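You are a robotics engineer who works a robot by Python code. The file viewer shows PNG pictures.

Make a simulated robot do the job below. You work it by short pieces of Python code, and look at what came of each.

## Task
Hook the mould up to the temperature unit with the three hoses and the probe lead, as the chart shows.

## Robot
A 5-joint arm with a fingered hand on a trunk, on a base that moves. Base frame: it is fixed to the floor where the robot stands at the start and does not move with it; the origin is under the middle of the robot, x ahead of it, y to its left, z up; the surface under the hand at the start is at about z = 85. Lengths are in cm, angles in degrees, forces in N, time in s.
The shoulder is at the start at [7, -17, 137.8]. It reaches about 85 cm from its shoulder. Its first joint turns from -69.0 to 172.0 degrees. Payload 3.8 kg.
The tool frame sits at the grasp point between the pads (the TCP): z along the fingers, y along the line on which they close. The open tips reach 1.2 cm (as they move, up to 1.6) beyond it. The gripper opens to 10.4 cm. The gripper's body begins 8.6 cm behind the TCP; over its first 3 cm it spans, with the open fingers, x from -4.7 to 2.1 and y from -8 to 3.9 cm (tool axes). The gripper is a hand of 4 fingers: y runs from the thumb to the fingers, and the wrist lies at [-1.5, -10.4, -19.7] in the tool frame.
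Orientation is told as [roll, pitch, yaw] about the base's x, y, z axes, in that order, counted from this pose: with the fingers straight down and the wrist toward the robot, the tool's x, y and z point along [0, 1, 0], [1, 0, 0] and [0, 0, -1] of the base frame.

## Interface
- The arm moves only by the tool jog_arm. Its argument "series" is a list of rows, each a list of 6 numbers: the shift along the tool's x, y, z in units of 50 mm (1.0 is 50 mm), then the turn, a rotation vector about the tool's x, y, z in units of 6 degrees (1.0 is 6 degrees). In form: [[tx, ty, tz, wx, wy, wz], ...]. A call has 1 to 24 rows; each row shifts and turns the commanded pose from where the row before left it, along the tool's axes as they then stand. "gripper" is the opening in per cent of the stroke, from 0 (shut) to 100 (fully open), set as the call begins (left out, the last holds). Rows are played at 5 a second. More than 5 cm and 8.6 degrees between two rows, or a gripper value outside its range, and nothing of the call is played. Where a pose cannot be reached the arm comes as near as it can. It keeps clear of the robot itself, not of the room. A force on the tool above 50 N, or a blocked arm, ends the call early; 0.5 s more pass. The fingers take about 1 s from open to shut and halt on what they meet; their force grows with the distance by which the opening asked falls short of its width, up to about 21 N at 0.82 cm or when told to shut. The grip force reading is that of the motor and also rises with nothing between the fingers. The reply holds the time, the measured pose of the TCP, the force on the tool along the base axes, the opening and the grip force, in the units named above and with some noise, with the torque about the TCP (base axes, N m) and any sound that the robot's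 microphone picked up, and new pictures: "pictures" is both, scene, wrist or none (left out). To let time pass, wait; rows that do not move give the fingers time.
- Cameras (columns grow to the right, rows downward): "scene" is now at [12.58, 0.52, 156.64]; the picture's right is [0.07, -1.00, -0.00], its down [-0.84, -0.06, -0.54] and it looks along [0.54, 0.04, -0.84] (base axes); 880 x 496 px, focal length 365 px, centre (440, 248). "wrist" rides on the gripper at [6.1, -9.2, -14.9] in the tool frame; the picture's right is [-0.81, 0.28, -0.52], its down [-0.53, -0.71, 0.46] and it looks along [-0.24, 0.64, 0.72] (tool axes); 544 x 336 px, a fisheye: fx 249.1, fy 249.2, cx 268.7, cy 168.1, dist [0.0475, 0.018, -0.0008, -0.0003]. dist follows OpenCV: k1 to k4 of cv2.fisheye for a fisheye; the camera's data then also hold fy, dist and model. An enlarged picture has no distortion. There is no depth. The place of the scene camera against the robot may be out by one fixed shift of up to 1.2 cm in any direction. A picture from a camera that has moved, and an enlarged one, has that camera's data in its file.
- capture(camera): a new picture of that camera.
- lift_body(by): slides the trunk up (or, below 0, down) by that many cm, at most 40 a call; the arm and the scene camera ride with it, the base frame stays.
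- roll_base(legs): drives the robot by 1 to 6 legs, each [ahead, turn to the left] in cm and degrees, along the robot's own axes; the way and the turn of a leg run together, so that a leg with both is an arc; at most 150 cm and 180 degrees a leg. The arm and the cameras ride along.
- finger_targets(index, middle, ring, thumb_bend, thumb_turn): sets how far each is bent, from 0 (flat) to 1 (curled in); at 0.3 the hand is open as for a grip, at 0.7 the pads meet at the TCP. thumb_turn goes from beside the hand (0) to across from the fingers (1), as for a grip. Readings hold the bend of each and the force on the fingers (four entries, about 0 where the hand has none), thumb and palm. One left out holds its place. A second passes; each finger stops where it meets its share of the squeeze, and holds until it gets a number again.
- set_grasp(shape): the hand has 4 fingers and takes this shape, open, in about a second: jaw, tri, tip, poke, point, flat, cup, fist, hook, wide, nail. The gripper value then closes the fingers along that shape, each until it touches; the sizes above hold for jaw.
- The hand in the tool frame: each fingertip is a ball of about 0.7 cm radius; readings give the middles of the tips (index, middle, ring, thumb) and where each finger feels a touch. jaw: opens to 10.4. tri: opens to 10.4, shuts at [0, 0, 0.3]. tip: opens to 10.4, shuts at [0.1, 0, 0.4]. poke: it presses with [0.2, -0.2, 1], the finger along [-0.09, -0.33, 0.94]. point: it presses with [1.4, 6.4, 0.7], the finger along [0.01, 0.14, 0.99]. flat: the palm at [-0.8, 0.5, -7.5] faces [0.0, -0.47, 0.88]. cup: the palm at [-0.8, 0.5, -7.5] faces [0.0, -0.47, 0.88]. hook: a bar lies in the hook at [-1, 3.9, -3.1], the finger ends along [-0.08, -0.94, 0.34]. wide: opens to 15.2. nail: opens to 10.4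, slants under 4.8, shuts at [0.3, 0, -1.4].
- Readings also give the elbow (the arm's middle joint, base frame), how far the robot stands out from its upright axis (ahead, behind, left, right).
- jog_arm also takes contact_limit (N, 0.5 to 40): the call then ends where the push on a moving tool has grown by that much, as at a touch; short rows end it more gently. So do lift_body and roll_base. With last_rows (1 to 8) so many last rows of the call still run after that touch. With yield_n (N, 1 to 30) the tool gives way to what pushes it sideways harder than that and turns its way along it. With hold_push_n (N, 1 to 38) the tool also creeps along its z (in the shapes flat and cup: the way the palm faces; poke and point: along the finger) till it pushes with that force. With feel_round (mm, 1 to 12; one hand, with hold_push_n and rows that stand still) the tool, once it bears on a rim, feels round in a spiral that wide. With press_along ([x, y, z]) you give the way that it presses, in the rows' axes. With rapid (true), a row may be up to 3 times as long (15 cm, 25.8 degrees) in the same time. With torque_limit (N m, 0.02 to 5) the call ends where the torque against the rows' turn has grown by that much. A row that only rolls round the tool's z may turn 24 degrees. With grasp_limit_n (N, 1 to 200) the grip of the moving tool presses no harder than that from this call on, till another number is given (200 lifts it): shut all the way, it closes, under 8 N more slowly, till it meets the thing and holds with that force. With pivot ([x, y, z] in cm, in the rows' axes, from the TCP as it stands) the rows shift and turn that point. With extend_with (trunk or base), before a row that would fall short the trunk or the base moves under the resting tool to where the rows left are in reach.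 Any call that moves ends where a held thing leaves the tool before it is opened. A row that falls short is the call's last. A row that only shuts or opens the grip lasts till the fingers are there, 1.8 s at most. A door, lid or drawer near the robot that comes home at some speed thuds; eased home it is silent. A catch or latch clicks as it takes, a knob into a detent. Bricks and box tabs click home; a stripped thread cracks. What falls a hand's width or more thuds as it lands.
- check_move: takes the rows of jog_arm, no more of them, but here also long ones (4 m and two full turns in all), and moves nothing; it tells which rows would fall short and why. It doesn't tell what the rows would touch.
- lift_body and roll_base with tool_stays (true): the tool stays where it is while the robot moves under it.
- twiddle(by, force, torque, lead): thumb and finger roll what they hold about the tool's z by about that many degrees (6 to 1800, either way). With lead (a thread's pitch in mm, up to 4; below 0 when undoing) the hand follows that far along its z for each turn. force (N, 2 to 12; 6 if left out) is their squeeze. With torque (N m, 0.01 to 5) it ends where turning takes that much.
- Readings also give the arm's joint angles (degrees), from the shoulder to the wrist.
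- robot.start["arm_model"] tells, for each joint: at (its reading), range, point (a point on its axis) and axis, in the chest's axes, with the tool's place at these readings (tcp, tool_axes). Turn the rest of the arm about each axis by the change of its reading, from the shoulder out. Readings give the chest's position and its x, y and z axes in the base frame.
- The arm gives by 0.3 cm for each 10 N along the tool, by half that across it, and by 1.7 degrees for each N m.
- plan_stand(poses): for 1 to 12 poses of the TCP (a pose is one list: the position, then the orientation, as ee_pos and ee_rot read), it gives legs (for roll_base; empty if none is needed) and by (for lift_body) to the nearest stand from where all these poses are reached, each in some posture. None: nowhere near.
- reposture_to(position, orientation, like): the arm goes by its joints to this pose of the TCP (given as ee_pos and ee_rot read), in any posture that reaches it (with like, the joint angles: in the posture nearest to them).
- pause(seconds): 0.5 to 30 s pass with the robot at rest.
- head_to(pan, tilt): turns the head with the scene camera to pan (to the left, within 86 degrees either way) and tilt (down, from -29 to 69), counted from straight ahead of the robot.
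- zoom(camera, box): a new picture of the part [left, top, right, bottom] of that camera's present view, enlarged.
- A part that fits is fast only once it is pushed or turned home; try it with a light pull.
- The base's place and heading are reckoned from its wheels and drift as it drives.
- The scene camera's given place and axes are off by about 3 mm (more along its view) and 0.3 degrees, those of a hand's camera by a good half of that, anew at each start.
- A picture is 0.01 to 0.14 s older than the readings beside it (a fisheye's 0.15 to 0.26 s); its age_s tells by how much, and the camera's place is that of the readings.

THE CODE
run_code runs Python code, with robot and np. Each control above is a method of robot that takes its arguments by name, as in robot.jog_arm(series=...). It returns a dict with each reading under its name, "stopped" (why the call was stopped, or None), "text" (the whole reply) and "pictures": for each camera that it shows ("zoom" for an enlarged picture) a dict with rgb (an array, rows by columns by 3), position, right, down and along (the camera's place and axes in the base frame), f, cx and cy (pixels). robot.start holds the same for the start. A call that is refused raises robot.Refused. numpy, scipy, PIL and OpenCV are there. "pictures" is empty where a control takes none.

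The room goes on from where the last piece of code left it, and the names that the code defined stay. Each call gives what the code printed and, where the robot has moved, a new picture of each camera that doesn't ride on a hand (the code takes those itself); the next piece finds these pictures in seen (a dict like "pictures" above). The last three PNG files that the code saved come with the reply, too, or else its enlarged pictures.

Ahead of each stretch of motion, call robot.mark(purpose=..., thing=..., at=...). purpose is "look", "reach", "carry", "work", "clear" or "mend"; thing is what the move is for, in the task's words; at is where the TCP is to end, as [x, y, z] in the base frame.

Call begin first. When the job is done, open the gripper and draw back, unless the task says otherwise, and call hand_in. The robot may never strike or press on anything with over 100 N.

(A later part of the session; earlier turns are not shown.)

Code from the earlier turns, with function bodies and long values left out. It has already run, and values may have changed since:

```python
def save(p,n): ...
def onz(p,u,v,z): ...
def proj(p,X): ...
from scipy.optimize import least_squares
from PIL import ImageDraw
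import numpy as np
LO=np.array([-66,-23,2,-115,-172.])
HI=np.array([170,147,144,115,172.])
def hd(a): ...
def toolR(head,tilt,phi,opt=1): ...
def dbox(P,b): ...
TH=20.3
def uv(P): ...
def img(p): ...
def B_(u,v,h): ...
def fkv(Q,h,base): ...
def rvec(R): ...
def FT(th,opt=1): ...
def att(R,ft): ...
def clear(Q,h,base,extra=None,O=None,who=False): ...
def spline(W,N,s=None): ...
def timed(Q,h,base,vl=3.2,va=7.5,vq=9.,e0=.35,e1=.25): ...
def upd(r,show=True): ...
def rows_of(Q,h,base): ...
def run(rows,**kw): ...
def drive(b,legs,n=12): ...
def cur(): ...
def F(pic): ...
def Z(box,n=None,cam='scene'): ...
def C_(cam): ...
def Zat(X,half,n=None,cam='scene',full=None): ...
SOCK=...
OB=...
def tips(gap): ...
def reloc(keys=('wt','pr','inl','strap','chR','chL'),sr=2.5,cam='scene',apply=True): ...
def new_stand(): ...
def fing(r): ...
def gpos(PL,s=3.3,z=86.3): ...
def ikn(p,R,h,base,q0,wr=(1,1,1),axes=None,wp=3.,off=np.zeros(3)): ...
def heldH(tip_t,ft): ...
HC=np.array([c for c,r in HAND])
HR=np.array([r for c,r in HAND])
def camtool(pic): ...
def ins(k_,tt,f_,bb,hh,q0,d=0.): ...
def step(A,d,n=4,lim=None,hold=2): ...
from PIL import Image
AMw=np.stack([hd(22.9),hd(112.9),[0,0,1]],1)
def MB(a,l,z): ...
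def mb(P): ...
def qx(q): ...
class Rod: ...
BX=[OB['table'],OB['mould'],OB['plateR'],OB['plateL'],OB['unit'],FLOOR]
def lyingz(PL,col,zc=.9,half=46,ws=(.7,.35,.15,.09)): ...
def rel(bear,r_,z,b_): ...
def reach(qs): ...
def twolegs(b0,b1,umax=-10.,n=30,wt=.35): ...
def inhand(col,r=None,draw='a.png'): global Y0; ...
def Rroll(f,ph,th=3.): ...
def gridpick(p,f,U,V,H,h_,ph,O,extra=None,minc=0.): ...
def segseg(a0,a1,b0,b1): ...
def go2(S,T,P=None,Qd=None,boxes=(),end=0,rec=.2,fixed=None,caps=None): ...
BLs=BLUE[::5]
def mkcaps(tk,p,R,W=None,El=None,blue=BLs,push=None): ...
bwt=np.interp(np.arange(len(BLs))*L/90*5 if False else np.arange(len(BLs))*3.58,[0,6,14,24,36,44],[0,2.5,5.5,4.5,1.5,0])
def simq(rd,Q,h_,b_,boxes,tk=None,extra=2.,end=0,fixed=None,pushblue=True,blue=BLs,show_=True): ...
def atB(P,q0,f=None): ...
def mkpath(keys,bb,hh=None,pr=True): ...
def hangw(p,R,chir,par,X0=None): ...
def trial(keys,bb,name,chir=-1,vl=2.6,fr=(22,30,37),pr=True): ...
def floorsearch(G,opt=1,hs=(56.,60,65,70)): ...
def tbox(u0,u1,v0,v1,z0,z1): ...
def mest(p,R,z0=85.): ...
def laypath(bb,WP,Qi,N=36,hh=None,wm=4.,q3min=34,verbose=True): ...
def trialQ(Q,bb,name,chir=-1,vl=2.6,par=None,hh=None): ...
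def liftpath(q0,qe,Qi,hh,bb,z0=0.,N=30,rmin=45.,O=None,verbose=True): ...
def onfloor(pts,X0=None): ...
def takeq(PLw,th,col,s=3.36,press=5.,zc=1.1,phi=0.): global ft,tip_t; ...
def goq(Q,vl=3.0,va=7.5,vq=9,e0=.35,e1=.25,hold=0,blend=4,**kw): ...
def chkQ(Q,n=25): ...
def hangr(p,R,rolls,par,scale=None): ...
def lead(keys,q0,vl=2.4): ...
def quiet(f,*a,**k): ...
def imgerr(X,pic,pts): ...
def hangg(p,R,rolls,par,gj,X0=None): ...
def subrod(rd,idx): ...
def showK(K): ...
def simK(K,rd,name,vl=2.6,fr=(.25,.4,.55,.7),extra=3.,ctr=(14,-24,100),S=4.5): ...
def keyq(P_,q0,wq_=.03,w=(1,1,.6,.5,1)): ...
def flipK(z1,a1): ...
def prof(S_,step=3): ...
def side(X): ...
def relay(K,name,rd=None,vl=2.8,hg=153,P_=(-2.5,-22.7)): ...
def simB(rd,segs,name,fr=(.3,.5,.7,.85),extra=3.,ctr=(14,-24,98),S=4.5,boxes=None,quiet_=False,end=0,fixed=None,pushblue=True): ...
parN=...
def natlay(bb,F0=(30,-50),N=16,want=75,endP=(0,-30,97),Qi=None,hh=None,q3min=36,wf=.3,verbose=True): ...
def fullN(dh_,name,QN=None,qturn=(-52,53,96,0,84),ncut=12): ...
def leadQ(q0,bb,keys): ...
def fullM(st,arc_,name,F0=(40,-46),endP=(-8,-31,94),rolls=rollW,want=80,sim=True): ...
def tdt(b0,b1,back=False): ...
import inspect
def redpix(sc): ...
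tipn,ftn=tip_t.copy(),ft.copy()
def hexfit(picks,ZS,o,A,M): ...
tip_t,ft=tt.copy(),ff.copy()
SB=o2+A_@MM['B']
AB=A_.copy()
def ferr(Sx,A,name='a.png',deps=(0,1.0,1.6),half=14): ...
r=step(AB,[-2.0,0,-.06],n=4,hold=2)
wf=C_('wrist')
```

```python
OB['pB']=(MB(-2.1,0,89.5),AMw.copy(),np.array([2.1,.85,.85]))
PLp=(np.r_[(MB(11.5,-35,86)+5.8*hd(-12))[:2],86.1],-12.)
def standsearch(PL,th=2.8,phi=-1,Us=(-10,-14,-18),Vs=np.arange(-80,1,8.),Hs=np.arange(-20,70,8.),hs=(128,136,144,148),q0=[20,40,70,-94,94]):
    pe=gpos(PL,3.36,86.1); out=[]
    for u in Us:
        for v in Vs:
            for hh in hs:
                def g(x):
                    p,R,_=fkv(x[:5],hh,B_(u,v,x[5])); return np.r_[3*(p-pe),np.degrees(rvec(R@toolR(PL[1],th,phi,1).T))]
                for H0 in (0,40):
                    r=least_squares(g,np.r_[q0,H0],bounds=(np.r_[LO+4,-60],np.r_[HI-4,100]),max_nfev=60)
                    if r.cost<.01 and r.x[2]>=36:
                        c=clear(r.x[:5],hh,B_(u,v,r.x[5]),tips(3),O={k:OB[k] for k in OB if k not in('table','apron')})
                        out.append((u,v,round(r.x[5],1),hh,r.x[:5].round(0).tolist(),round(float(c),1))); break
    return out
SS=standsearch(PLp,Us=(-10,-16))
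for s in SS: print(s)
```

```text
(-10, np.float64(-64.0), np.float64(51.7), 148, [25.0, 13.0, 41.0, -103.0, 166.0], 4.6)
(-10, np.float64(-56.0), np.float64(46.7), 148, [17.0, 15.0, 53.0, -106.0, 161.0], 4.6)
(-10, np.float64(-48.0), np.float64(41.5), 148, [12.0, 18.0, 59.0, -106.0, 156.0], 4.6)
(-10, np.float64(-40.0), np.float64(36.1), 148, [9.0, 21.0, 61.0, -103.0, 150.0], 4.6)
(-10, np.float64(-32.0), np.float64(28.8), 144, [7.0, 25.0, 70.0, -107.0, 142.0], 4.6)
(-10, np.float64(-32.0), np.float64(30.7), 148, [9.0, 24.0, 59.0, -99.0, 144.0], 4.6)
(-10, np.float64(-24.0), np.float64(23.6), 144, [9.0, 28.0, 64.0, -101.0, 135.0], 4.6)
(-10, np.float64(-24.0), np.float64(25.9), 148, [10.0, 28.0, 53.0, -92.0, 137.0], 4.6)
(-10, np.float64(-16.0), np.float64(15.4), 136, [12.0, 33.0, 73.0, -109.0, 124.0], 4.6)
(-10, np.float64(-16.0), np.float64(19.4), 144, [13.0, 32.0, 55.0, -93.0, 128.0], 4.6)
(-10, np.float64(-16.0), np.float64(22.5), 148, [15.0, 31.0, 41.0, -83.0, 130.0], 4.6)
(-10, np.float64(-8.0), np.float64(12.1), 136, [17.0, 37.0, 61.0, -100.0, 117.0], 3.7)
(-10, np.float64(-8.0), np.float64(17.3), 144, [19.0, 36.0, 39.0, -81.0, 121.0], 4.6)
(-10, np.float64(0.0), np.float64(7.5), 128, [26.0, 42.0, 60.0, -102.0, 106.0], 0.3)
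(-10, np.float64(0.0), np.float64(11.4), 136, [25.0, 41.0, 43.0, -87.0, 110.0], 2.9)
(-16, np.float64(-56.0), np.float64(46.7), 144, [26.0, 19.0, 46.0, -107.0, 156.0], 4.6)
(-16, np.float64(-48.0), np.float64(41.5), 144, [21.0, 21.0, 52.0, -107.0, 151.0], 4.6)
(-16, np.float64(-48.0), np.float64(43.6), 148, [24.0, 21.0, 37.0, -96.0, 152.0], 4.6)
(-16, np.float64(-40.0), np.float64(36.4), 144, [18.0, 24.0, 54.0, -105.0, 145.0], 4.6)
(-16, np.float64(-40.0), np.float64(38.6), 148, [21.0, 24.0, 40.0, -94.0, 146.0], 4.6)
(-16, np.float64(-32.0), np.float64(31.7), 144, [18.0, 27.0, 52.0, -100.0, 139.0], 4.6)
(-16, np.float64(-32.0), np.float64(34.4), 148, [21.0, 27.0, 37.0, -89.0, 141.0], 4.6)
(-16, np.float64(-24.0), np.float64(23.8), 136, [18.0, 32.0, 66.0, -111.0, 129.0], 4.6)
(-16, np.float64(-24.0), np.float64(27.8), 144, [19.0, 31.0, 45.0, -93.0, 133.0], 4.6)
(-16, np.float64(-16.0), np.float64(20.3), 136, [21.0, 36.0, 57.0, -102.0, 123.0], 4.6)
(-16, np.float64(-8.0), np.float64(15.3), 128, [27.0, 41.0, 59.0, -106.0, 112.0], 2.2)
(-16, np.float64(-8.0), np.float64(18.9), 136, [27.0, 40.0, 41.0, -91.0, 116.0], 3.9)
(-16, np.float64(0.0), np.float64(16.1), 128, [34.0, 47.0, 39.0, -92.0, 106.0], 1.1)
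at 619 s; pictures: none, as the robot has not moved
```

```python
Onb={k:OB[k] for k in OB if not k.startswith('blue') and k not in('sIN','apron')}
for v in (-44,-36,-28,-20,-12):
    for H in (20,28,36,44,52):
        row=[]
        for hh in (136,142,148):
            bb=B_(-10,v,H); qi,ph,er=ins('IN',tipn,ftn,bb,hh,[35,30,55,-95,130],d=1.05)
            if er<.05 and qi[2]>=34:
                c=clear(qi,hh,bb,heldH(tipn,ftn),O=Onb,who=True); k=min(c,key=lambda k:c[k][0] if k!='unit' or c[k][1][0] not in(19,20) else 9)
                row.append('h%d phi %3.0f q%s %s %.1f'%(hh,ph,qi.round(0).astype(int).tolist(),k,c[k][0]))
        if row: print(v,H,' | '.join(row))
```

```text
-36 36 h136 phi  33 q[49, 5, 42, -93, 125] unit -0.4
-36 44 h136 phi  27 q[46, 12, 47, -99, 128] unit -0.3
-36 52 h136 phi  19 q[43, 19, 49, -104, 130] unit -0.6
-28 20 h136 phi  39 q[49, -3, 41, -89, 115] unit -0.5
-28 28 h136 phi  34 q[44, 4, 51, -96, 118] unit -0.4
-28 36 h136 phi  28 q[41, 11, 56, -102, 121] unit -0.3 | h142 phi  28 q[42, 10, 42, -89, 122] unit -0.3
-28 44 h136 phi  20 q[38, 18, 59, -107, 125] unit -0.5 | h142 phi  21 q[38, 17, 46, -94, 125] unit -0.4
-28 52 h136 phi  12 q[34, 25, 59, -111, 127] unit -1.2 | h142 phi  14 q[35, 23, 47, -99, 129] unit -1.0
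-20 20 h136 phi  35 q[43, 3, 54, -97, 111] unit -0.4 | h142 phi  35 q[45, 3, 38, -83, 111] unit -0.4
-20 28 h136 phi  29 q[39, 10, 60, -102, 114] unit -0.3 | h142 phi  29 q[39, 9, 47, -90, 115] unit -0.3
-20 36 h136 phi  22 q[35, 17, 65, -107, 118] unit -0.4 | h142 phi  22 q[35, 16, 53, -95, 119] unit -0.4
-20 44 h136 phi  13 q[31, 24, 66, -112, 122] unit -1.0 | h142 phi  15 q[31, 22, 55, -100, 123] unit -0.9 | h148 phi  17 q[34, 21, 38, -84, 123] unit -0.7
-20 52 h142 phi   6 q[27, 28, 55, -104, 127] unit -1.9 | h148 phi   9 q[30, 26, 38, -88, 127] unit -1.5
-12 20 h136 phi  30 q[39, 9, 60, -101, 107] unit -0.3 | h142 phi  30 q[39, 9, 47, -88, 107] unit -0.3
-12 28 h136 phi  23 q[34, 17, 66, -106, 111] unit -0.4 | h142 phi  24 q[34, 15, 54, -94, 112] unit -0.3 | h148 phi  25 q[38, 14, 35, -77, 111] unit -0.3
-12 36 h136 phi  15 q[30, 24, 69, -110, 115] unit -0.9 | h142 phi  16 q[29, 22, 58, -98, 116] unit -0.8 | h148 phi  18 q[32, 20, 42, -83, 117] unit -0.6
-12 44 h142 phi   8 q[25, 28, 60, -102, 121] unit -1.6 | h148 phi  11 q[27, 26, 44, -88, 122] unit -1.3
-12 52 h142 phi  -1 q[20, 34, 59, -105, 125] unit -3.0 | h148 phi   2 q[23, 31, 43, -91, 126] unit -2.4
at 619 s; pictures: none, as the robot has not moved
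```

```python
q,h,b=cur(); Bs=drive(b,[[21,-41]],10); b2=Bs[-1]; print(uv(b2),b2[2]-TH)
pe=gpos(PLp,3.36,86.1); qg=ikn(pe,toolR(-12,4,-1,1),142.5,b2,np.array([10,29,66,-103,133.])); print(qg.round(0),att(fkv(qg,142.5,b2)[1],FT(4)))
for dz,off in ((20,(0,0)),(26,(0,0)),(30,(0,0)),(20,(-8,0)),(22,(-12,0))):
    qr=ikn(pe+[0,0,dz]+AMw@[off[0],off[1],0],toolR(-12,4,-1,1),h,b2,qg,wr=(.2,.2,.2))
    print(dz,off,qr.round(0),[mb(fkv(qr,h,x)[0]).round(0).tolist() for x in Bs[::3]],att(fkv(qr,h,b2)[1],FT(4)),min([(v[0],k) for x in Bs for k,v in clear(qr,h,x,tips(3),who=True).items()]+[(9,'')]))
```

```text
[-10.24 -26.01] 23.735832845714423
[   8.   28.   70. -106.  137.] [-12.2  -0.4  -0.2]
20 (0, 0) [ -12.   41.  116. -113.  145.] [[7.0, -11.0, 106.0], [11.0, -18.0, 106.0], [13.0, -26.0, 106.0], [14.0, -34.0, 106.0]] [ 3.  21.8  3. ] (0.9, 'plateR')
26 (0, 0) [ -18.   50.  128. -113.  152.] [[7.0, -11.0, 112.0], [11.0, -18.0, 112.0], [13.0, -26.0, 112.0], [14.0, -34.0, 112.0]] [ 8.9 31.3  2.2] (9, '')
30 (0, 0) [ -23.   57.  135. -113.  159.] [[7.0, -11.0, 116.0], [11.0, -18.0, 116.0], [13.0, -26.0, 116.0], [14.0, -34.0, 116.0]] [13.1 37.5  0.7] (9, '')
20 (-8, 0) [ -28.   44.  130. -113.  158.] [[1.0, -16.0, 106.0], [4.0, -22.0, 106.0], [5.0, -28.0, 106.0], [6.0, -34.0, 106.0]] [ 3.2 23.7  3.5] (1.4, 'plateR')
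22 (-12, 0) [ -39.   49.  139. -113.  167.] [[-2.0, -19.0, 108.0], [0.0, -24.0, 108.0], [1.0, -29.0, 108.0], [2.0, -35.0, 108.0]] [ 3.8 26.   4.5] (5.0, 'plateR')
at 619 s; pictures: none, as the robot has not moved
```

```python
wf=C_('wrist'); pc=F(wf); p0,R0c=camtool(wf); cam_t=dict(o=R0c.T@(pc['position']-p0),r=R0c.T@pc['right'],d=R0c.T@pc['down'],a=R0c.T@pc['along'])
def wview(qq,hh,bb,X):
    p,R,_=fkv(np.array(qq,float),hh,bb); c=dict(pc); c.update(position=p+R@cam_t['o'],right=R@cam_t['r'],down=R@cam_t['d'],along=R@cam_t['a']); return proj(c,X)
for qr in ([-18,50,125,-108,152],[-10,52,112,-105,148],[-15,55,112,-100,148],[-5,55,100,-100,145],[-20,58,115,-100,150]):
    qr=np.array(qr,float); print(qr,[mb(fkv(qr,h,x)[0]).round(0).tolist() for x in Bs[::5]],wview(qr,h,b,np.array([PLp[0],MB(0,-13,86)])).round(0).tolist(),wview(qr,h,b2,PLp[0]).round(0).tolist(),min([(v[0],k) for x in Bs for k,v in clear(qr,h,x,tips(3),who=True).items()]+[(9,'')]))
```

```text
[ -18.   50.  125. -108.  152.] [[8.0, -10.0, 111.0], [14.0, -23.0, 111.0], [15.0, -37.0, 111.0]] [[341.0, 164.0], [328.0, 310.0]] [[270.0, 281.0]] (5.5, 'blue3')
[ -10.   52.  112. -105.  148.] [[15.0, -10.0, 112.0], [21.0, -26.0, 112.0], [20.0, -42.0, 112.0]] [[359.0, 192.0], [367.0, 347.0]] [[304.0, 323.0]] (5.9, 'blue3')
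[ -15.   55.  112. -100.  148.] [[16.0, -12.0, 111.0], [21.0, -27.0, 111.0], [20.0, -43.0, 111.0]] [[365.0, 208.0], [360.0, 371.0]] [[296.0, 340.0]] (9, '')
[  -5.   55.  100. -100.  145.] [[22.0, -13.0, 113.0], [26.0, -30.0, 113.0], [24.0, -48.0, 113.0]] [[375.0, 223.0], [401.0, 386.0]] [[334.0, 368.0]] (9, '')
[ -20.   58.  115. -100.  150.] [[15.0, -13.0, 111.0], [19.0, -28.0, 111.0], [18.0, -44.0, 111.0]] [[359.0, 220.0], [345.0, 385.0]] [[280.0, 349.0]] (9, '')
at 619 s; pictures: none, as the robot has not moved
```

```python
for qr in ([-39,49,134,-108,165],[-35,45,130,-108,160],[-40,50,130,-100,160],[-45,55,130,-100,160],[-35,45,125,-95,150],[-30,42,122,-100,150],[-40,52,125,-90,150],[-30,40,125,-90,140]):
    qr=np.array(qr,float); print(qr,[mb(fkv(qr,h,x)[0]).round(0).tolist() for x in Bs[::5]],wview(qr,h,b,np.array([PLp[0],MB(0,-13,86)])).round(0).tolist(),wview(qr,h,b2,PLp[0]).round(0).tolist(),min([(v[0],k) for x in Bs for k,v in clear(qr,h,x,tips(3),who=True).items()]+[(9,'')]))
```

```text
[ -39.   49.  134. -108.  165.] [[-1.0, -19.0, 106.0], [2.0, -28.0, 106.0], [2.0, -37.0, 106.0]] [[261.0, 143.0], [224.0, 301.0]] [[165.0, 264.0]] (2.8, 'plateR')
[ -35.   45.  130. -108.  160.] [[-1.0, -18.0, 104.0], [3.0, -27.0, 104.0], [3.0, -37.0, 104.0]] [[258.0, 133.0], [221.0, 295.0]] [[159.0, 257.0]] (1.6, 'plateR')
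[ -40.   50.  130. -100.  160.] [[-0.0, -18.0, 104.0], [3.0, -28.0, 104.0], [3.0, -38.0, 104.0]] [[280.0, 138.0], [224.0, 296.0]] [[167.0, 250.0]] (1.1, 'plateR')
[ -45.   55.  130. -100.  160.] [[1.0, -21.0, 104.0], [3.0, -30.0, 104.0], [2.0, -40.0, 104.0]] [[270.0, 161.0], [196.0, 320.0]] [[143.0, 266.0]] (2.3, 'plateR')
[-35.  45. 125. -95. 150.] [[0.0, -16.0, 101.0], [4.0, -25.0, 101.0], [5.0, -36.0, 101.0]] [[301.0, 118.0], [234.0, 274.0]] [[178.0, 221.0]] (-0.7, 'plateR')
[ -30.   42.  122. -100.  150.] [[1.0, -16.0, 101.0], [5.0, -26.0, 101.0], [6.0, -36.0, 101.0]] [[288.0, 116.0], [239.0, 280.0]] [[175.0, 233.0]] (-0.6, 'plateR')
[-40.  52. 125. -90. 150.] [[2.0, -17.0, 102.0], [6.0, -27.0, 102.0], [6.0, -38.0, 102.0]] [[314.0, 145.0], [226.0, 295.0]] [[177.0, 235.0]] (-0.6, 'plateR')
[-30.  40. 125. -90. 140.] [[-1.0, -10.0, 101.0], [5.0, -20.0, 101.0], [8.0, -31.0, 101.0]] [[346.0, 98.0], [271.0, 234.0]] [[222.0, 180.0]] (-2.3, 'plateR')
at 619 s; pictures: none, as the robot has not moved
```

```python
def g(x):
    p,R,_=fkv(x,h,b); return np.r_[(mb(p)-[-5,-19,107])*[.6,.3,1],(wview(x,h,b,PLp[0])[0]-[235,125])*.05,.02*(x-[-38,47,132,-106,160]),.5*max(x[2]-134,0),.5*max(-108-x[3],0),.5*max(x[4]-164,0)]
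qr=least_squares(g,np.array([-38,47,132,-106,160.])).x
print(qr.round(0),[mb(fkv(qr,h,x)[0]).round(0).tolist() for x in Bs[::5]],wview(qr,h,b,np.array([PLp[0],MB(11.5,-35,86),MB(0,-13,86)])).round(0).tolist(),min([(v[0],k) for x in Bs for k,v in clear(qr,h,x,tips(3),who=True).items()]+[(9,'')]))
q,h,b=cur(); p,R,_=fkv(q,h,b); W_=[q]
for P_ in ((-5.2,.6,91.3),(-8.5,2,94),(-13.5,1.5,97.5),(-16,-5,101),(-13,-13,104.5)):
    W_.append(ikn(MB(*P_),R,h,b,W_[-1],wr=(.1,.1,.1)))
W_.append(qr); QR=spline(W_,30)
for x in QR[::3]: print(x.round(0),mb(fkv(x,h,b)[0]).round(1),att(fkv(x,h,b)[1],ft),{k:v[0] for k,v in clear(x,h,b,tips(3),who=True).items() if v[0]<3})
print(chkQ(W_[1:]))
```

```text
[ -40.   47.  136. -109.  164.] [[-3.0, -19.0, 105.0], [0.0, -27.0, 105.0], [1.0, -36.0, 105.0]] [[251.0, 131.0], [257.0, 153.0], [210.0, 285.0]] (4.3, 'plateR')
[   7.   14.   81. -108.  149.] [-4.7  0.6 89.8] [23.2 -0.1 13.6] {'sMP': 2.4, 'pC': -0.1, 'blue1': -2.3, 'blue2': -3.0, 'pB': -0.1}
[   5.   13.   90. -113.  149.] [-6.3  1.  92.5] [23.6  0.4 15.4] {'pC': 2.6, 'blue1': -2.6, 'blue2': -1.6, 'pB': 1.0}
[   0.   11.  101. -113.  151.] [-9.1  2.2 94.4] [24.3  1.8 21.7] {'blue1': -1.1, 'blue2': 0.5}
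[  -5.    9.  111. -113.  152.] [-12.    2.2  96.3] [24.7  2.6 27. ] {'blue1': 1.3}
[ -11.    8.  120. -113.  152.] [-14.4   0.6  98.2] [25.3  3.5 30.4] {}
[ -18.    9.  129. -113.  153.] [-15.8  -2.6  99.9] [25.9  5.3 31.6] {}
[ -24.   13.  137. -113.  157.] [-15.8  -6.7 101.7] [25.3  8.7 30.5] {}
[ -30.   20.  141. -113.  162.] [-14.1 -11.  103.3] [24.9 13.5 27.4] {}
[ -35.   29.  142. -112.  166.] [-11.1 -14.6 104.3] [28.9 18.8 21.7] {}
[ -38.   40.  139. -110.  165.] [ -6.7 -17.5 104.8] [38.2 23.  12.6] {}
ok
at 619 s; pictures: scene
```

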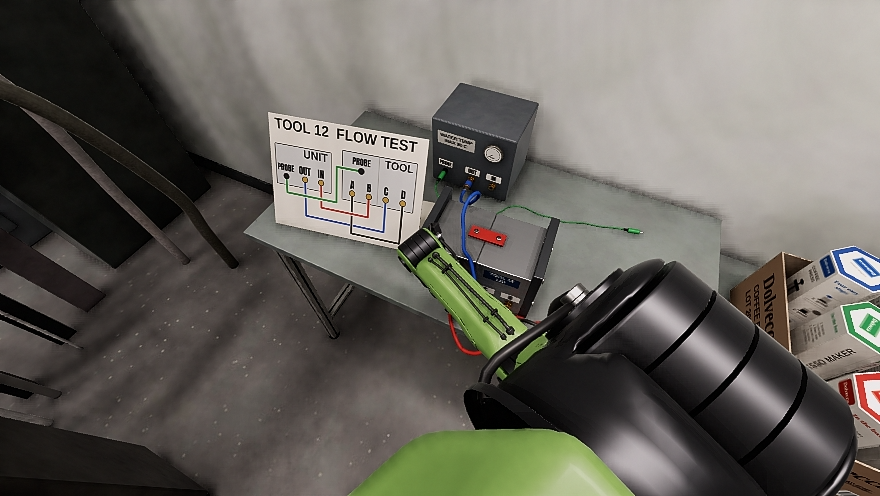

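```python
W_=[q]
for P_,w in (((-5.2,.6,91.2),.08),((-8.2,1.8,94),.2),((-12,.5,98),.4),((-12,-7,102),.6),((-8.5,-14,104.3),.8)):
    ref=q+(qr-q)*w
    def g(x):
        p,R,_=fkv(x,h,b); return np.r_[p-MB(*P_),.02*(x-ref),.5*max(x[2]-136,0),.5*max(-109-x[3],0)]
    W_.append(least_squares(g,W_[-1]).x)
W_.append(qr); QR=spline(W_,30)
for x in QR[::3]: print(x.round(0),mb(fkv(x,h,b)[0]).round(1),att(fkv(x,h,b)[1],ft),{k:v[0] for k,v in clear(x,h,b,tips(3),who=True).items() if v[0]<3})
ck=chkQ(W_[1:]); print(ck)
if ck=='ok':
    robot.mark(purpose='clear',thing='red hose',at=[float(x) for x in fkv(qr,h,b)[0]])
    Qd=timed(QR,h,b,vl=2.8,vq=10,e0=.25)
    r=run([[0]*6]*3+rows_of(Qd,h,b),gripper=30); fing(r)
    save(C_('wrist'),'w.png')
```

```text
[   7.   14.   81. -108.  149.] [-4.7  0.6 89.8] [23.2 -0.1 13.6] {'sMP': 2.4, 'pC': -0.1, 'blue1': -2.3, 'blue2': -3.0, 'pB': -0.1}
[   3.   13.   91. -109.  150.] [-5.6  0.8 91.8] [23.9  2.5 17.3] {'pC': 1.5, 'blue1': -2.6, 'blue2': -2.0, 'pB': 0.1}
[  -1.   12.  100. -109.  151.] [-7.8  1.7 93.7] [24.9  4.1 22.7] {'blue1': -2.0, 'blue2': -0.7, 'pB': 2.7}
[  -5.   10.  110. -109.  152.] [-10.2   1.9  95.8] [24.9  5.3 27.9] {'blue1': -0.5, 'blue2': 1.8}
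[ -11.   10.  119. -109.  153.] [-11.9   0.6  97.9] [25.   7.  31.3] {'blue1': 1.3}
[ -17.   13.  127. -109.  153.] [-12.5  -2.4  99.9] [27.2 10.  31.9] {'blue1': 2.3}
[ -23.   18.  134. -109.  155.] [-12.2  -6.2 101.7] [29.  13.5 30.2] {}
[ -28.   24.  137. -109.  162.] [-10.7 -10.  102.8] [27.3 17.4 27.2] {}
[ -33.   32.  137. -109.  168.] [ -8.2 -13.7 103.5] [27.2 21.9 22.4] {}
[ -37.   40.  137. -109.  167.] [ -5.3 -17.1 104.5] [36.5 24.8 13.2] {}
ok
t 624.2 stop None pos [33.68, -23.24, 105.55] rot [26.2, 4.8, -35.0] F [-0.8, -0.2, 0.2] gap 3.14 gf 0.1 q [ -39.9   46.5  136.7 -109.5  163.8] base [ -6.88 -46.27  92.04] h 147.25
    ["joints allow a turn about the tool's z of: [0.0, 0.0]"]
   tips [[0.81, 2.26, 0.33], [-0.91, 2.3, 0.4], [-2.46, -0.76, -5.54], [0.01, -2.38, 0.29]] ff [0.0, 0.0, 0.0, 0.0, 0.1, 0.1] bend [0.58, 0.58, 0.95, 0.58, 1.0]
at 624 s; pictures: scene, w.png
```

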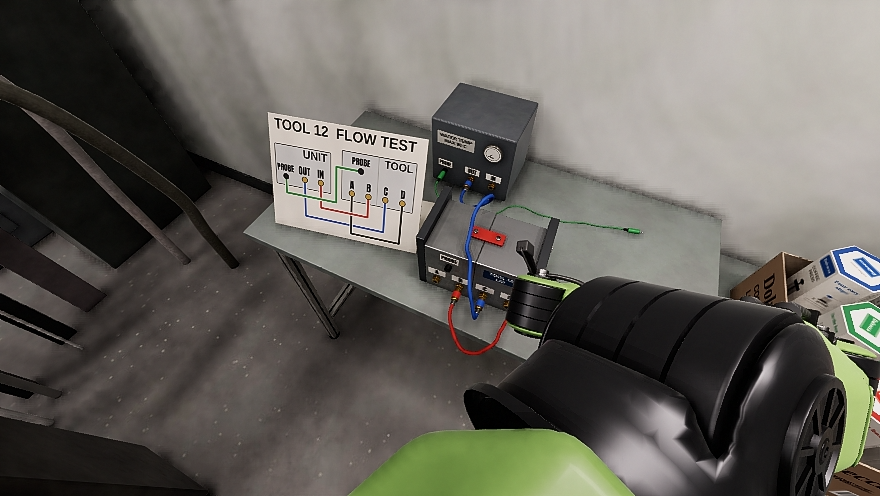

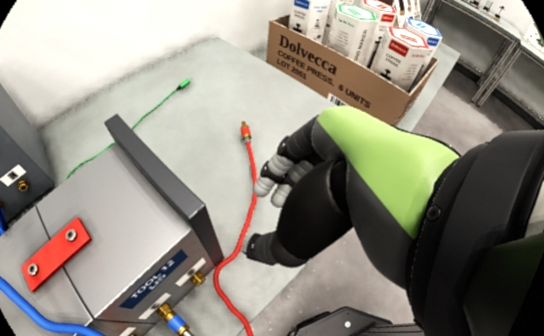

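```python
wf=C_('wrist'); a_=onz(F(wf),244,121,85.9); b_=onz(F(wf),248,143,85.9); PL0=(a_,np.degrees(np.arctan2(*(a_-b_)[1::-1]))); print(PL0,mb(a_))
PLr=lyingz(PL0,'red',zc=85.9,half=22); print(PLr,mb(PLr[0]))
sc=C_('scene'); zs=Z([400,170,580,370],'b.png'); print(zs['rgb'].shape)
img(wf).resize((1632,1008),Image.BICUBIC).save('w.png')
```

```text
(array([ 62.72, -38.45,  85.9 ]), np.float64(-14.504279264322268)) [ 19.42 -39.57  85.9 ]
  edges {'sil': 37, 'band': 47, 'tip': 5} med res 0.011 cm sd depth 0.202
plug [ 63.33 -38.52  85.24] -10.7 0.128 cam-fk [ 0.11  0.17 -0.14] in tool [ 2.97 30.29 21.27]
(array([ 63.22, -38.69,  85.38]), np.float64(-10.724400939572256)) [ 19.79 -39.98  85.38]
(496, 880, 3)
at 624 s; pictures: a.png, b.png, w.png
```

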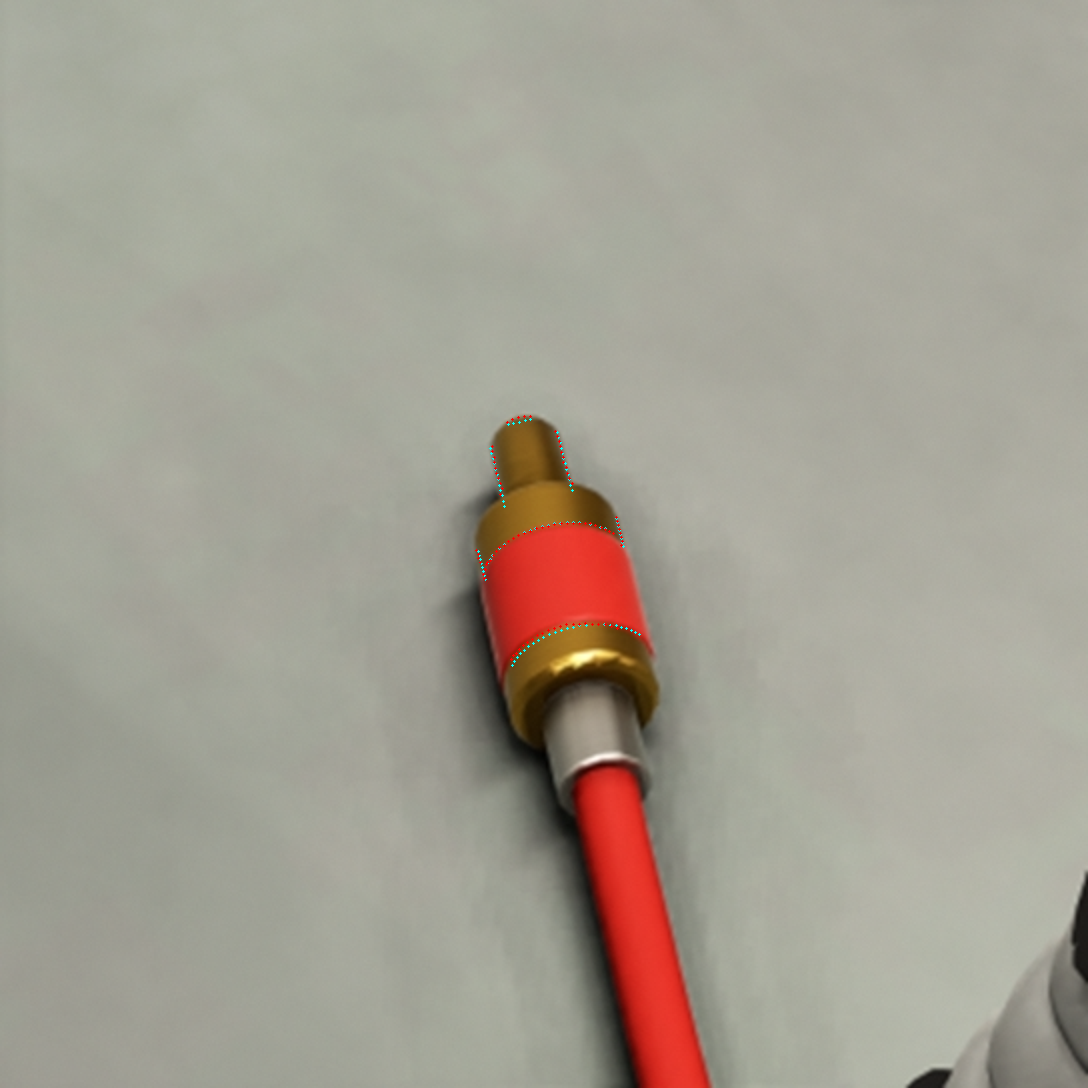

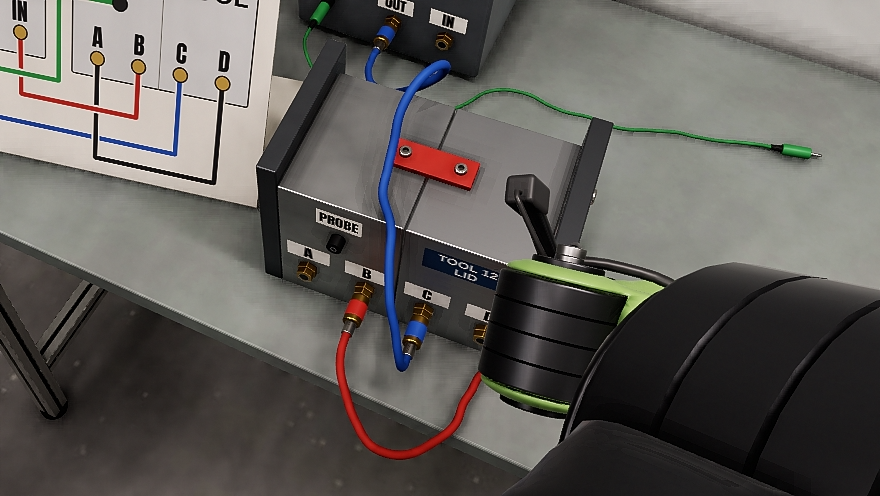

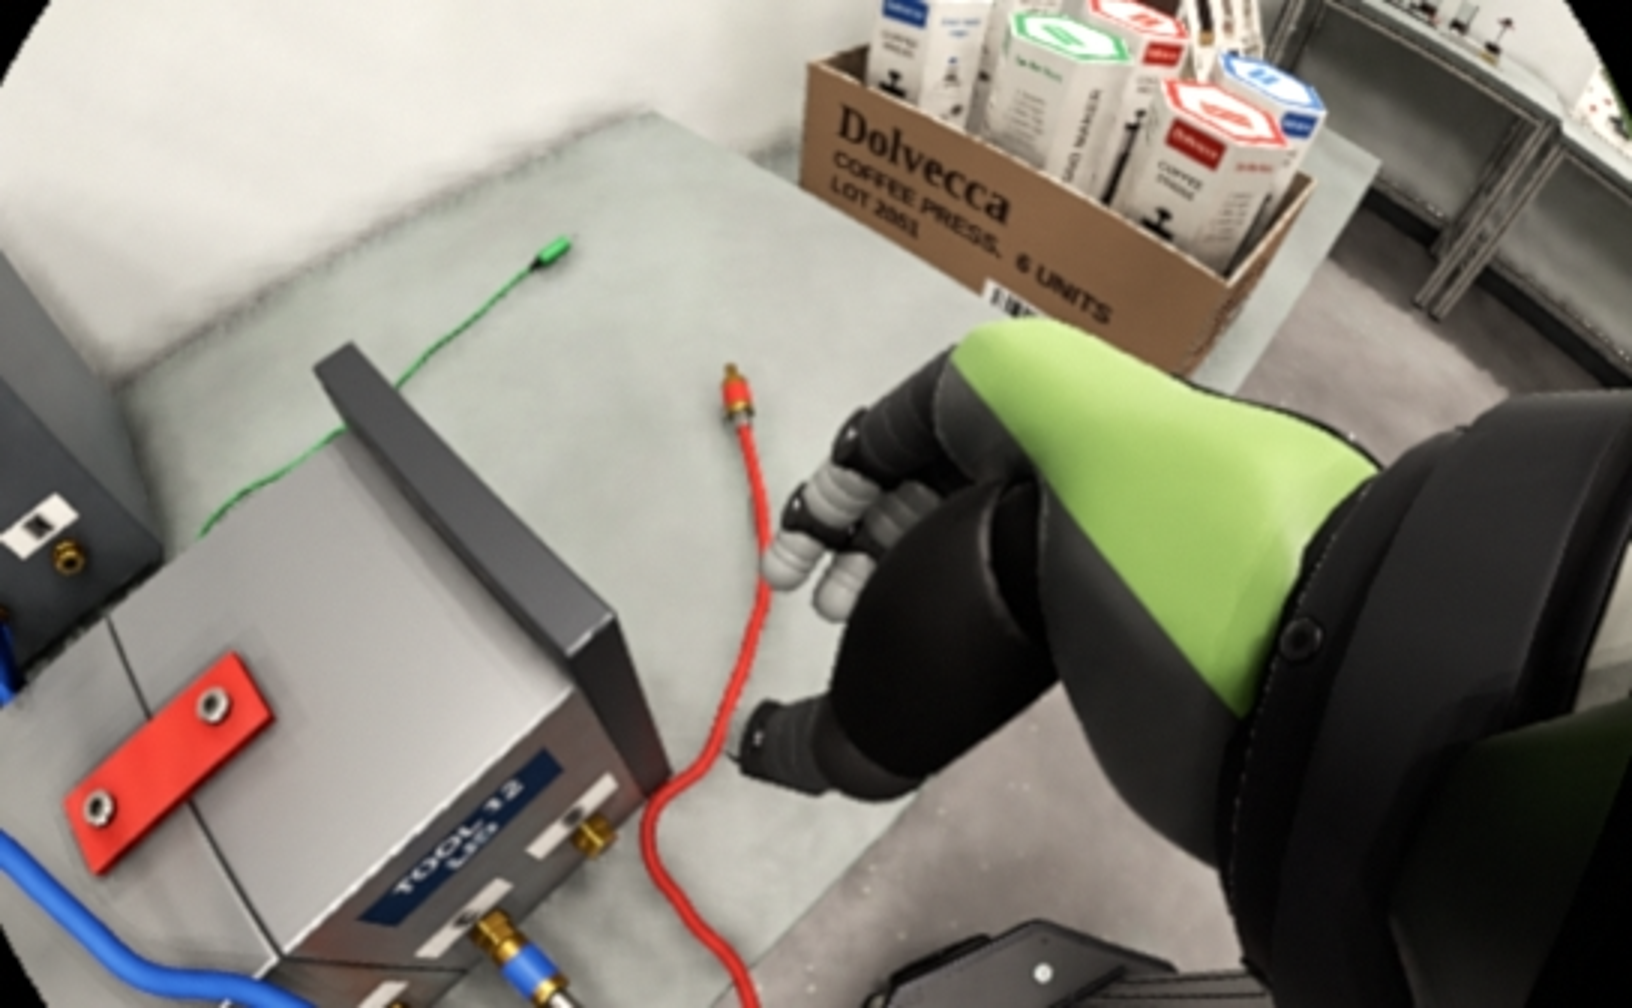

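```python
PLw=(np.array([62.8,-38.5,86.1]),-12.5); zs1=zs
from scipy.ndimage import distance_transform_edt, map_coordinates
def colmask(pic,col):
    I=np.asarray(pic['rgb']).astype(float); r_,g_,b_=I[...,0],I[...,1],I[...,2]
    return {'blue':(b_>70)&(b_>1.5*g_)&(b_>2.5*r_),'red':(r_>70)&(r_>2.2*g_)&(r_>2.2*b_),'green':(g_>50)&(g_>1.6*r_)&(g_>1.3*b_)}[col]
pts=[(405,357),(402,367),(398,340),(393,300),(392,250),(385,210),(390,160),(400,115),(415,85),(437,66),(449,66),(440,77),(415,88),(390,89),(372,82),(370,65),(376,50)]
im=img(zs1); d=ImageDraw.Draw(im)
for i,(u,v) in enumerate(proj(F(zs1),BLs)): d.ellipse([u-2,v-2,u+2,v+2],fill='yellow'); d.text((u+4,v-4),str(i),fill='yellow')
im.crop((300,0,560,400)).resize((780,1200)).save('a.png')
```

```text
at 624 s; pictures: a.png
```

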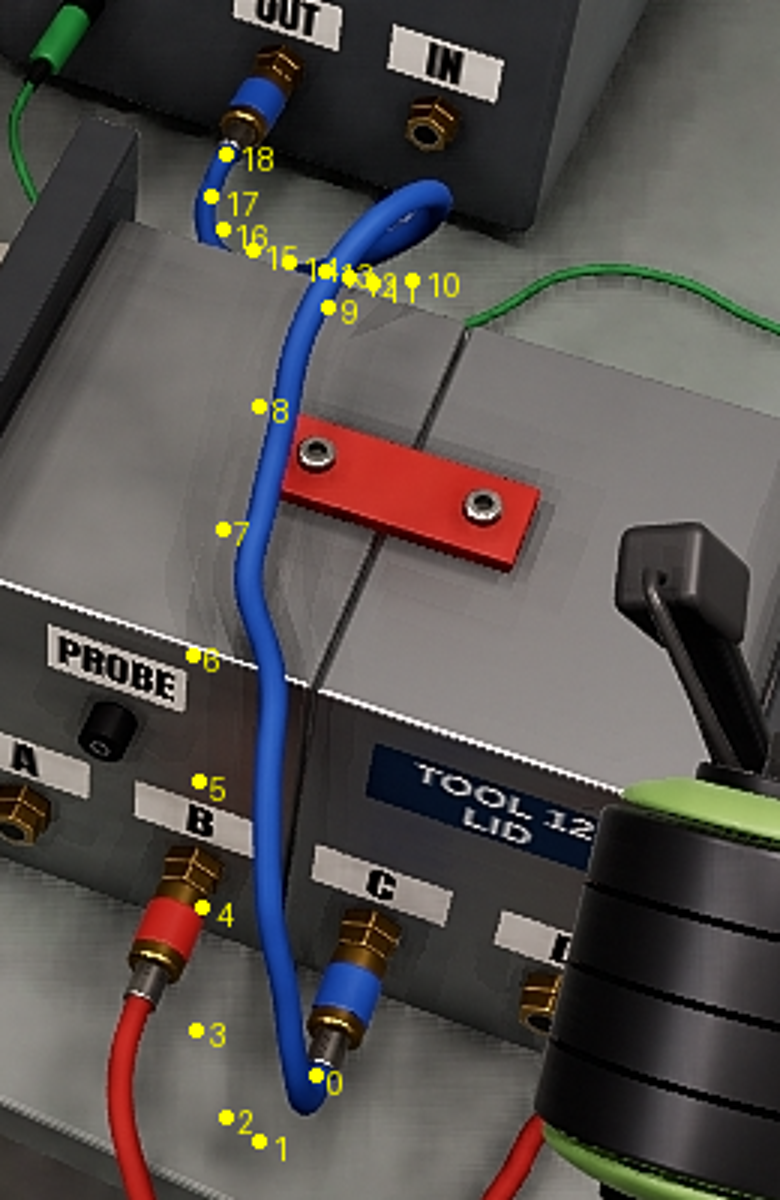

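```python
q,h,b=cur(); pe=gpos(PLw,3.36,86.1)
for s_,t_ in ((21,-41),(21,-43),(21,-39),(22,-42),(21.5,-45)):
    Bs=drive(b,[[s_,t_]],10); b2=Bs[-1]
    for hh in (140,142,144):
        qg=ikn(pe,toolR(PLw[1],4.5,-1,1),hh,b2,np.array([10,29,66,-103,133.])); qi,ph,er=ins('IN',np.array([3.3,-.12,.55]),FT(4.5),b2,hh,[40,5,45,-90,115],d=1.6)
        print(s_,t_,uv(b2).round(1),round(b2[2]-TH,1),hh,qg.round(0),att(fkv(qg,hh,b2)[1],FT(4.5)),'IN',qi.round(0),ph,round(er,2))
```

```text
21 -41 [-10.2 -26.1] 23.8 140 [  13.   30.   67. -107.  134.] [-12.7  -0.3  -0.2] IN [ 44.   2.  43. -83. 116.] 37.4 0.0
21 -41 [-10.2 -26.1] 23.8 142 [  13.   29.   63. -102.  135.] [-12.8  -0.6   0.7] IN [ 45.   2.  36. -78. 116.] 37.4 0.0
21 -41 [-10.2 -26.1] 23.8 144 [ 14.  28.  58. -98. 135.] [-13.   -1.    1.6] IN [ 48.   2.  26. -71. 116.] 37.5 0.0
21 -43 [ -9.9 -26.4] 21.8 140 [  14.   28.   68. -107.  133.] [-13.   -1.    1.7] IN [ 45.  -0.  41. -82. 115.] 38.9 0.0
21 -43 [ -9.9 -26.4] 21.8 142 [  14.   27.   64. -103.  134.] [-13.1  -1.3   2.5] IN [ 46.  -0.  33. -76. 115.] 38.8 0.0
21 -43 [ -9.9 -26.4] 21.8 144 [ 15.  27.  59. -98. 134.] [-13.3  -1.7   3.4] IN [ 51.  -0.  20. -67. 115.] 38.8 0.0
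21 -39 [-10.4 -25.9] 25.8 140 [  12.   31.   66. -106.  136.] [-12.3   0.4  -2.1] IN [ 43.   4.  45. -85. 117.] 35.8 0.0
21 -39 [-10.4 -25.9] 25.8 142 [  13.   30.   61. -102.  136.] [-12.5   0.1  -1.2] IN [ 44.   3.  38. -80. 117.] 35.9 0.0
21 -39 [-10.4 -25.9] 25.8 144 [ 14.  29.  56. -98. 136.] [-12.6  -0.3  -0.2] IN [ 46.   3.  29. -73. 117.] 36.1 0.0
22 -42 [ -9.3 -25.6] 22.8 140 [  12.   29.   69. -107.  134.] [-12.7  -0.4   0. ] IN [ 42.   1.  47. -85. 115.] 37.9 0.0
22 -42 [ -9.3 -25.6] 22.8 142 [  12.   29.   64. -103.  134.] [-12.8  -0.7   0.8] IN [ 43.   1.  41. -80. 115.] 37.9 0.0
22 -42 [ -9.3 -25.6] 22.8 144 [ 13.  28.  60. -98. 135.] [-13.   -1.    1.7] IN [ 45.   1.  33. -74. 115.] 37.9 0.0
21.5 -45 [ -9.4 -26.4] 19.8 140 [  14.   27.   70. -107.  132.] [-13.2  -1.6   3.3] IN [ 44.  -2.  42. -81. 115.] 40.2 0.0
21.5 -45 [ -9.4 -26.4] 19.8 142 [  14.   26.   65. -103.  133.] [-13.4  -1.9   4. ] IN [ 46.  -2.  34. -76. 115.] 40.1 0.0
21.5 -45 [ -9.4 -26.4] 19.8 144 [ 15.  26.  60. -99. 133.] [-13.5  -2.3   4.8] IN [ 50.  -2.  22. -67. 115.] 40.0 0.0
at 624 s; pictures: none, as the robot has not moved
```

```python
robot.mark(purpose='reach',thing='red hose',at=[float(x) for x in pe])
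r=upd(robot.roll_base(legs=[[21.2,-40.2]])); new_stand(); reloc(sr=4)
q,h,b=cur(); print(uv(b),b[2]-TH,mb(fkv(q,h,b)[0]))
wf=C_('wrist'); save(wf,'w.png')
PLr=lyingz((np.array([62.8,-38.5,85.9]),-12.5),'red',zc=85.9,half=26); print(PLr,mb(PLr[0]))
zs2=Zat(MB(8,-2,97),100,'b.png')
```

```text
t 626.6 stop None pos [45.34, -36.45, 105.44] rot [26.5, 4.8, -76.7] F [0.0, -0.6, -0.9] gap 3.14 gf 0.0 q [ -40.1   46.7  136.8 -109.5  164.2] base [ -0.38 -26.87  50.51] h 147.08
   wt 0.86 1.16 -0.48;   pr 0.93 1.16 -0.6;   inl 0.97 1.0 -0.24;   strap 0.75 0.56 -0.04;   chR 0.95 0.96 -0.32;   chL 0.59 1.32 -0.72;
 drift [-0.06 -1.43 -6.04] res 0.04 5
[-10.23 -26.39] 24.164909247712895 [  0.54 -36.17 105.48]
  edges {'sil': 8, 'band': 5, 'tip': 0} med res 0.001 cm sd depth 0.089
plug [ 62.46 -37.84  85.96] -13.4 0.0 cam-fk [0.1  0.15 0.06] in tool [ 8.   -0.62 26.03]
(array([ 62.35, -37.99,  85.9 ]), np.float64(-13.358780633201679)) [ 19.26 -39.    85.9 ]
at 627 s; pictures: scene, w.png, a.png, b.png
```

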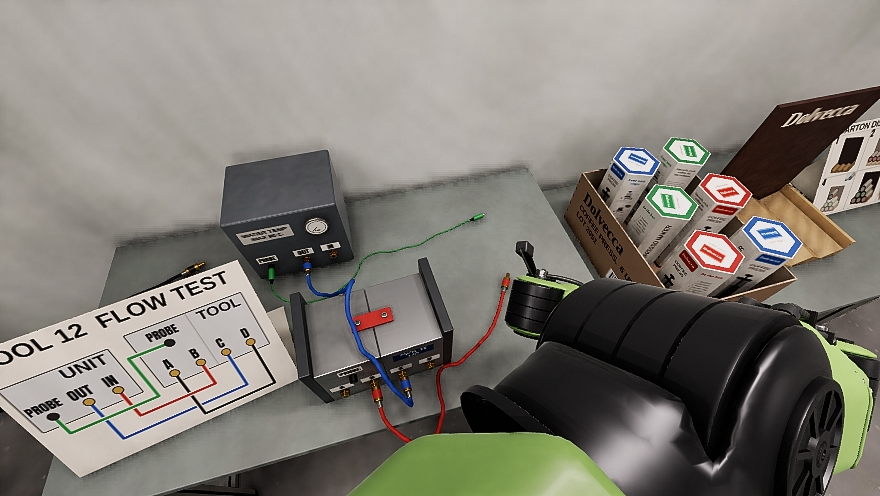

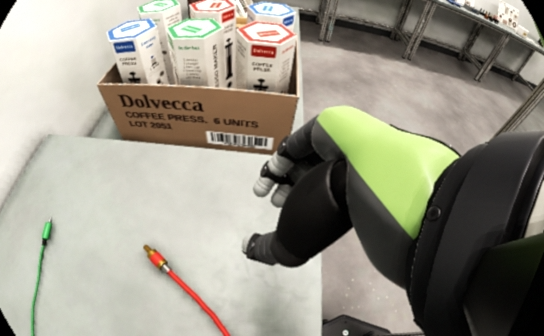

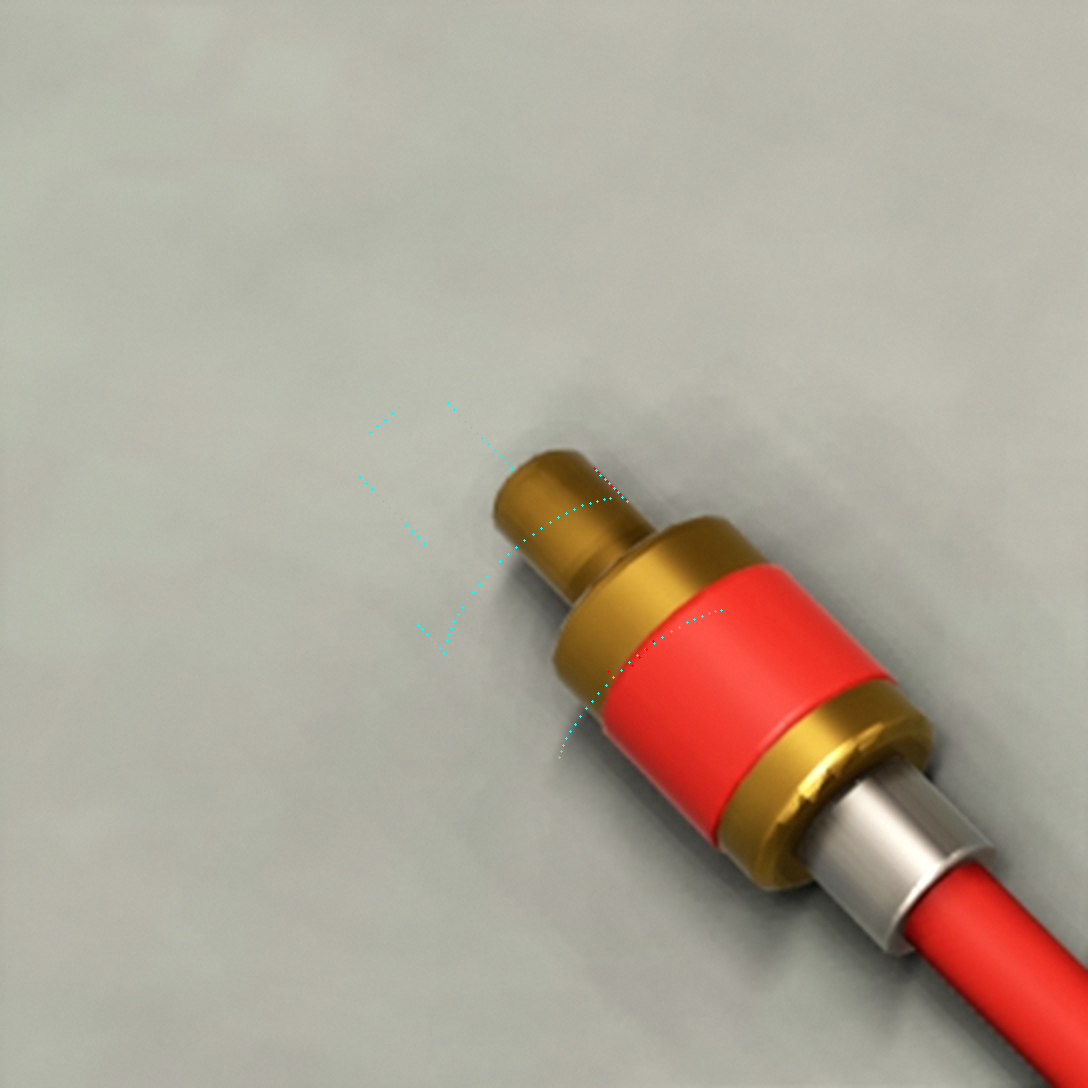

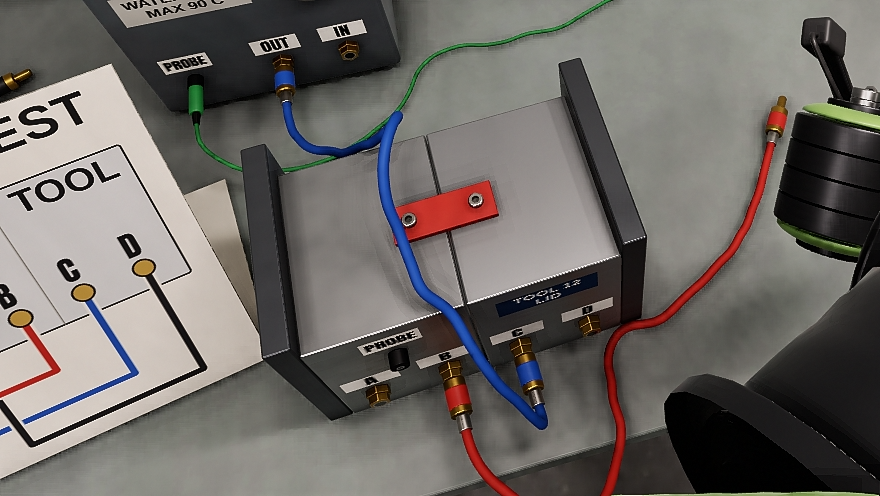

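```python
a_=onz(F(wf),146,246,85.9); b_=onz(F(wf),167,271,85.9); PL0=(a_,np.degrees(np.arctan2(*(a_-b_)[1::-1]))); print(PL0)
PLr=lyingz(PL0,'red',zc=85.9,half=26); print(PLr,mb(PLr[0]))
def fitcurve(X0,pics,col,fix=(0,-1),ws=.6,wl=1.5,Ltot=None,wp=.03):
    DT=[]
    for pc_ in pics:
        m=colmask(pc_,col); DT.append(np.minimum(distance_transform_edt(~m)-.5*distance_transform_edt(m),60))
    X0=np.array(X0,float); n=len(X0); fr=[i for i in range(n) if i not in [k%n for k in fix]]; L0=np.linalg.norm(np.diff(X0,axis=0),axis=1); L0=L0 if Ltot is None else np.full(n-1,Ltot/(n-1))
    def res(x):
        X=X0.copy(); X[fr]=x.reshape(-1,3); Xd=np.vstack([X,(X[1:]+X[:-1])/2]); out=[]
        for pc_,D in zip(pics,DT):
            U=proj(F(pc_),Xd); out.append((map_coordinates(D,[U[:,1]-.5,U[:,0]-.5],order=1,mode='nearest')+3)*np.linalg.norm(Xd-pc_['position'],axis=1)/pc_['f']*2)
        return np.concatenate(out+[ws*np.diff(X,2,axis=0).ravel()/2,wl*(np.linalg.norm(np.diff(X,axis=0),axis=1)-L0),wp*(X-X0).ravel()])
    s=least_squares(res,X0[fr].ravel(),loss='soft_l1',diff_step=1e-3); X=X0.copy(); X[fr]=s.x.reshape(-1,3); return X
B0=np.array([mb(x) for x in BLs]); B0[1:11]+=np.array([[.5,-1.2,0],[1.5,-2,0],[2,-2.5,0],[2,-2.3,0],[2,-2,0],[2,-1.5,0],[2,-1.2,0],[2,-1,0],[2.5,-.5,0],[3,0,0]]); B0[11:15,0]+=[3,2.5,1.5,1]
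BLn=fitcurve([MB(*x) for x in B0],[zs1,zs2],'blue'); print(np.array([mb(x) for x in BLn]).round(1).tolist())
W_=Image.new('RGB',(1760,496))
for j,pc_ in enumerate((zs1,zs2)):
    im=img(pc_); d=ImageDraw.Draw(im)
    for i,(u,v) in enumerate(proj(F(pc_),BLn)): d.ellipse([u-2,v-2,u+2,v+2],fill='yellow')
    W_.paste(im,(880*j,0))
W_.save('b.png')
```

```text
(array([ 60.8 , -38.08,  85.9 ]), np.float64(-16.66981772667029))
  edges {'sil': 40, 'band': 52, 'tip': 5} med res 0.009 cm sd depth 0.070
plug [ 61.29 -38.03  85.51] -13.6 0.121 cam-fk [0.1  0.15 0.06] in tool [ 6.75 -0.55 25.9 ]
(array([ 61.19, -38.18,  85.45]), np.float64(-13.647630238733374)) [ 18.12 -38.72  85.45]
[[-4.4, -6.0, 89.5], [-5.9, -6.0, 91.7], [-6.8, -6.1, 94.7], [-5.9, -5.0, 97.8], [-3.8, -3.5, 100.2], [-1.0, -2.5, 102.3], [1.6, -1.0, 104.4], [4.2, -0.2, 106.6], [7.1, 0.2, 108.6], [10.7, -0.4, 109.6], [13.8, -1.2, 107.7], [15.2, -0.1, 104.9], [16.3, 1.3, 102.2], [17.9, 2.0, 99.5], [19.5, 3.1, 96.8], [20.7, 6.4, 96.0], [23.1, 8.1, 93.9], [26.3, 9.1, 92.3], [29.7, 9.5, 90.9]]
at 627 s; pictures: a.png, b.png
```

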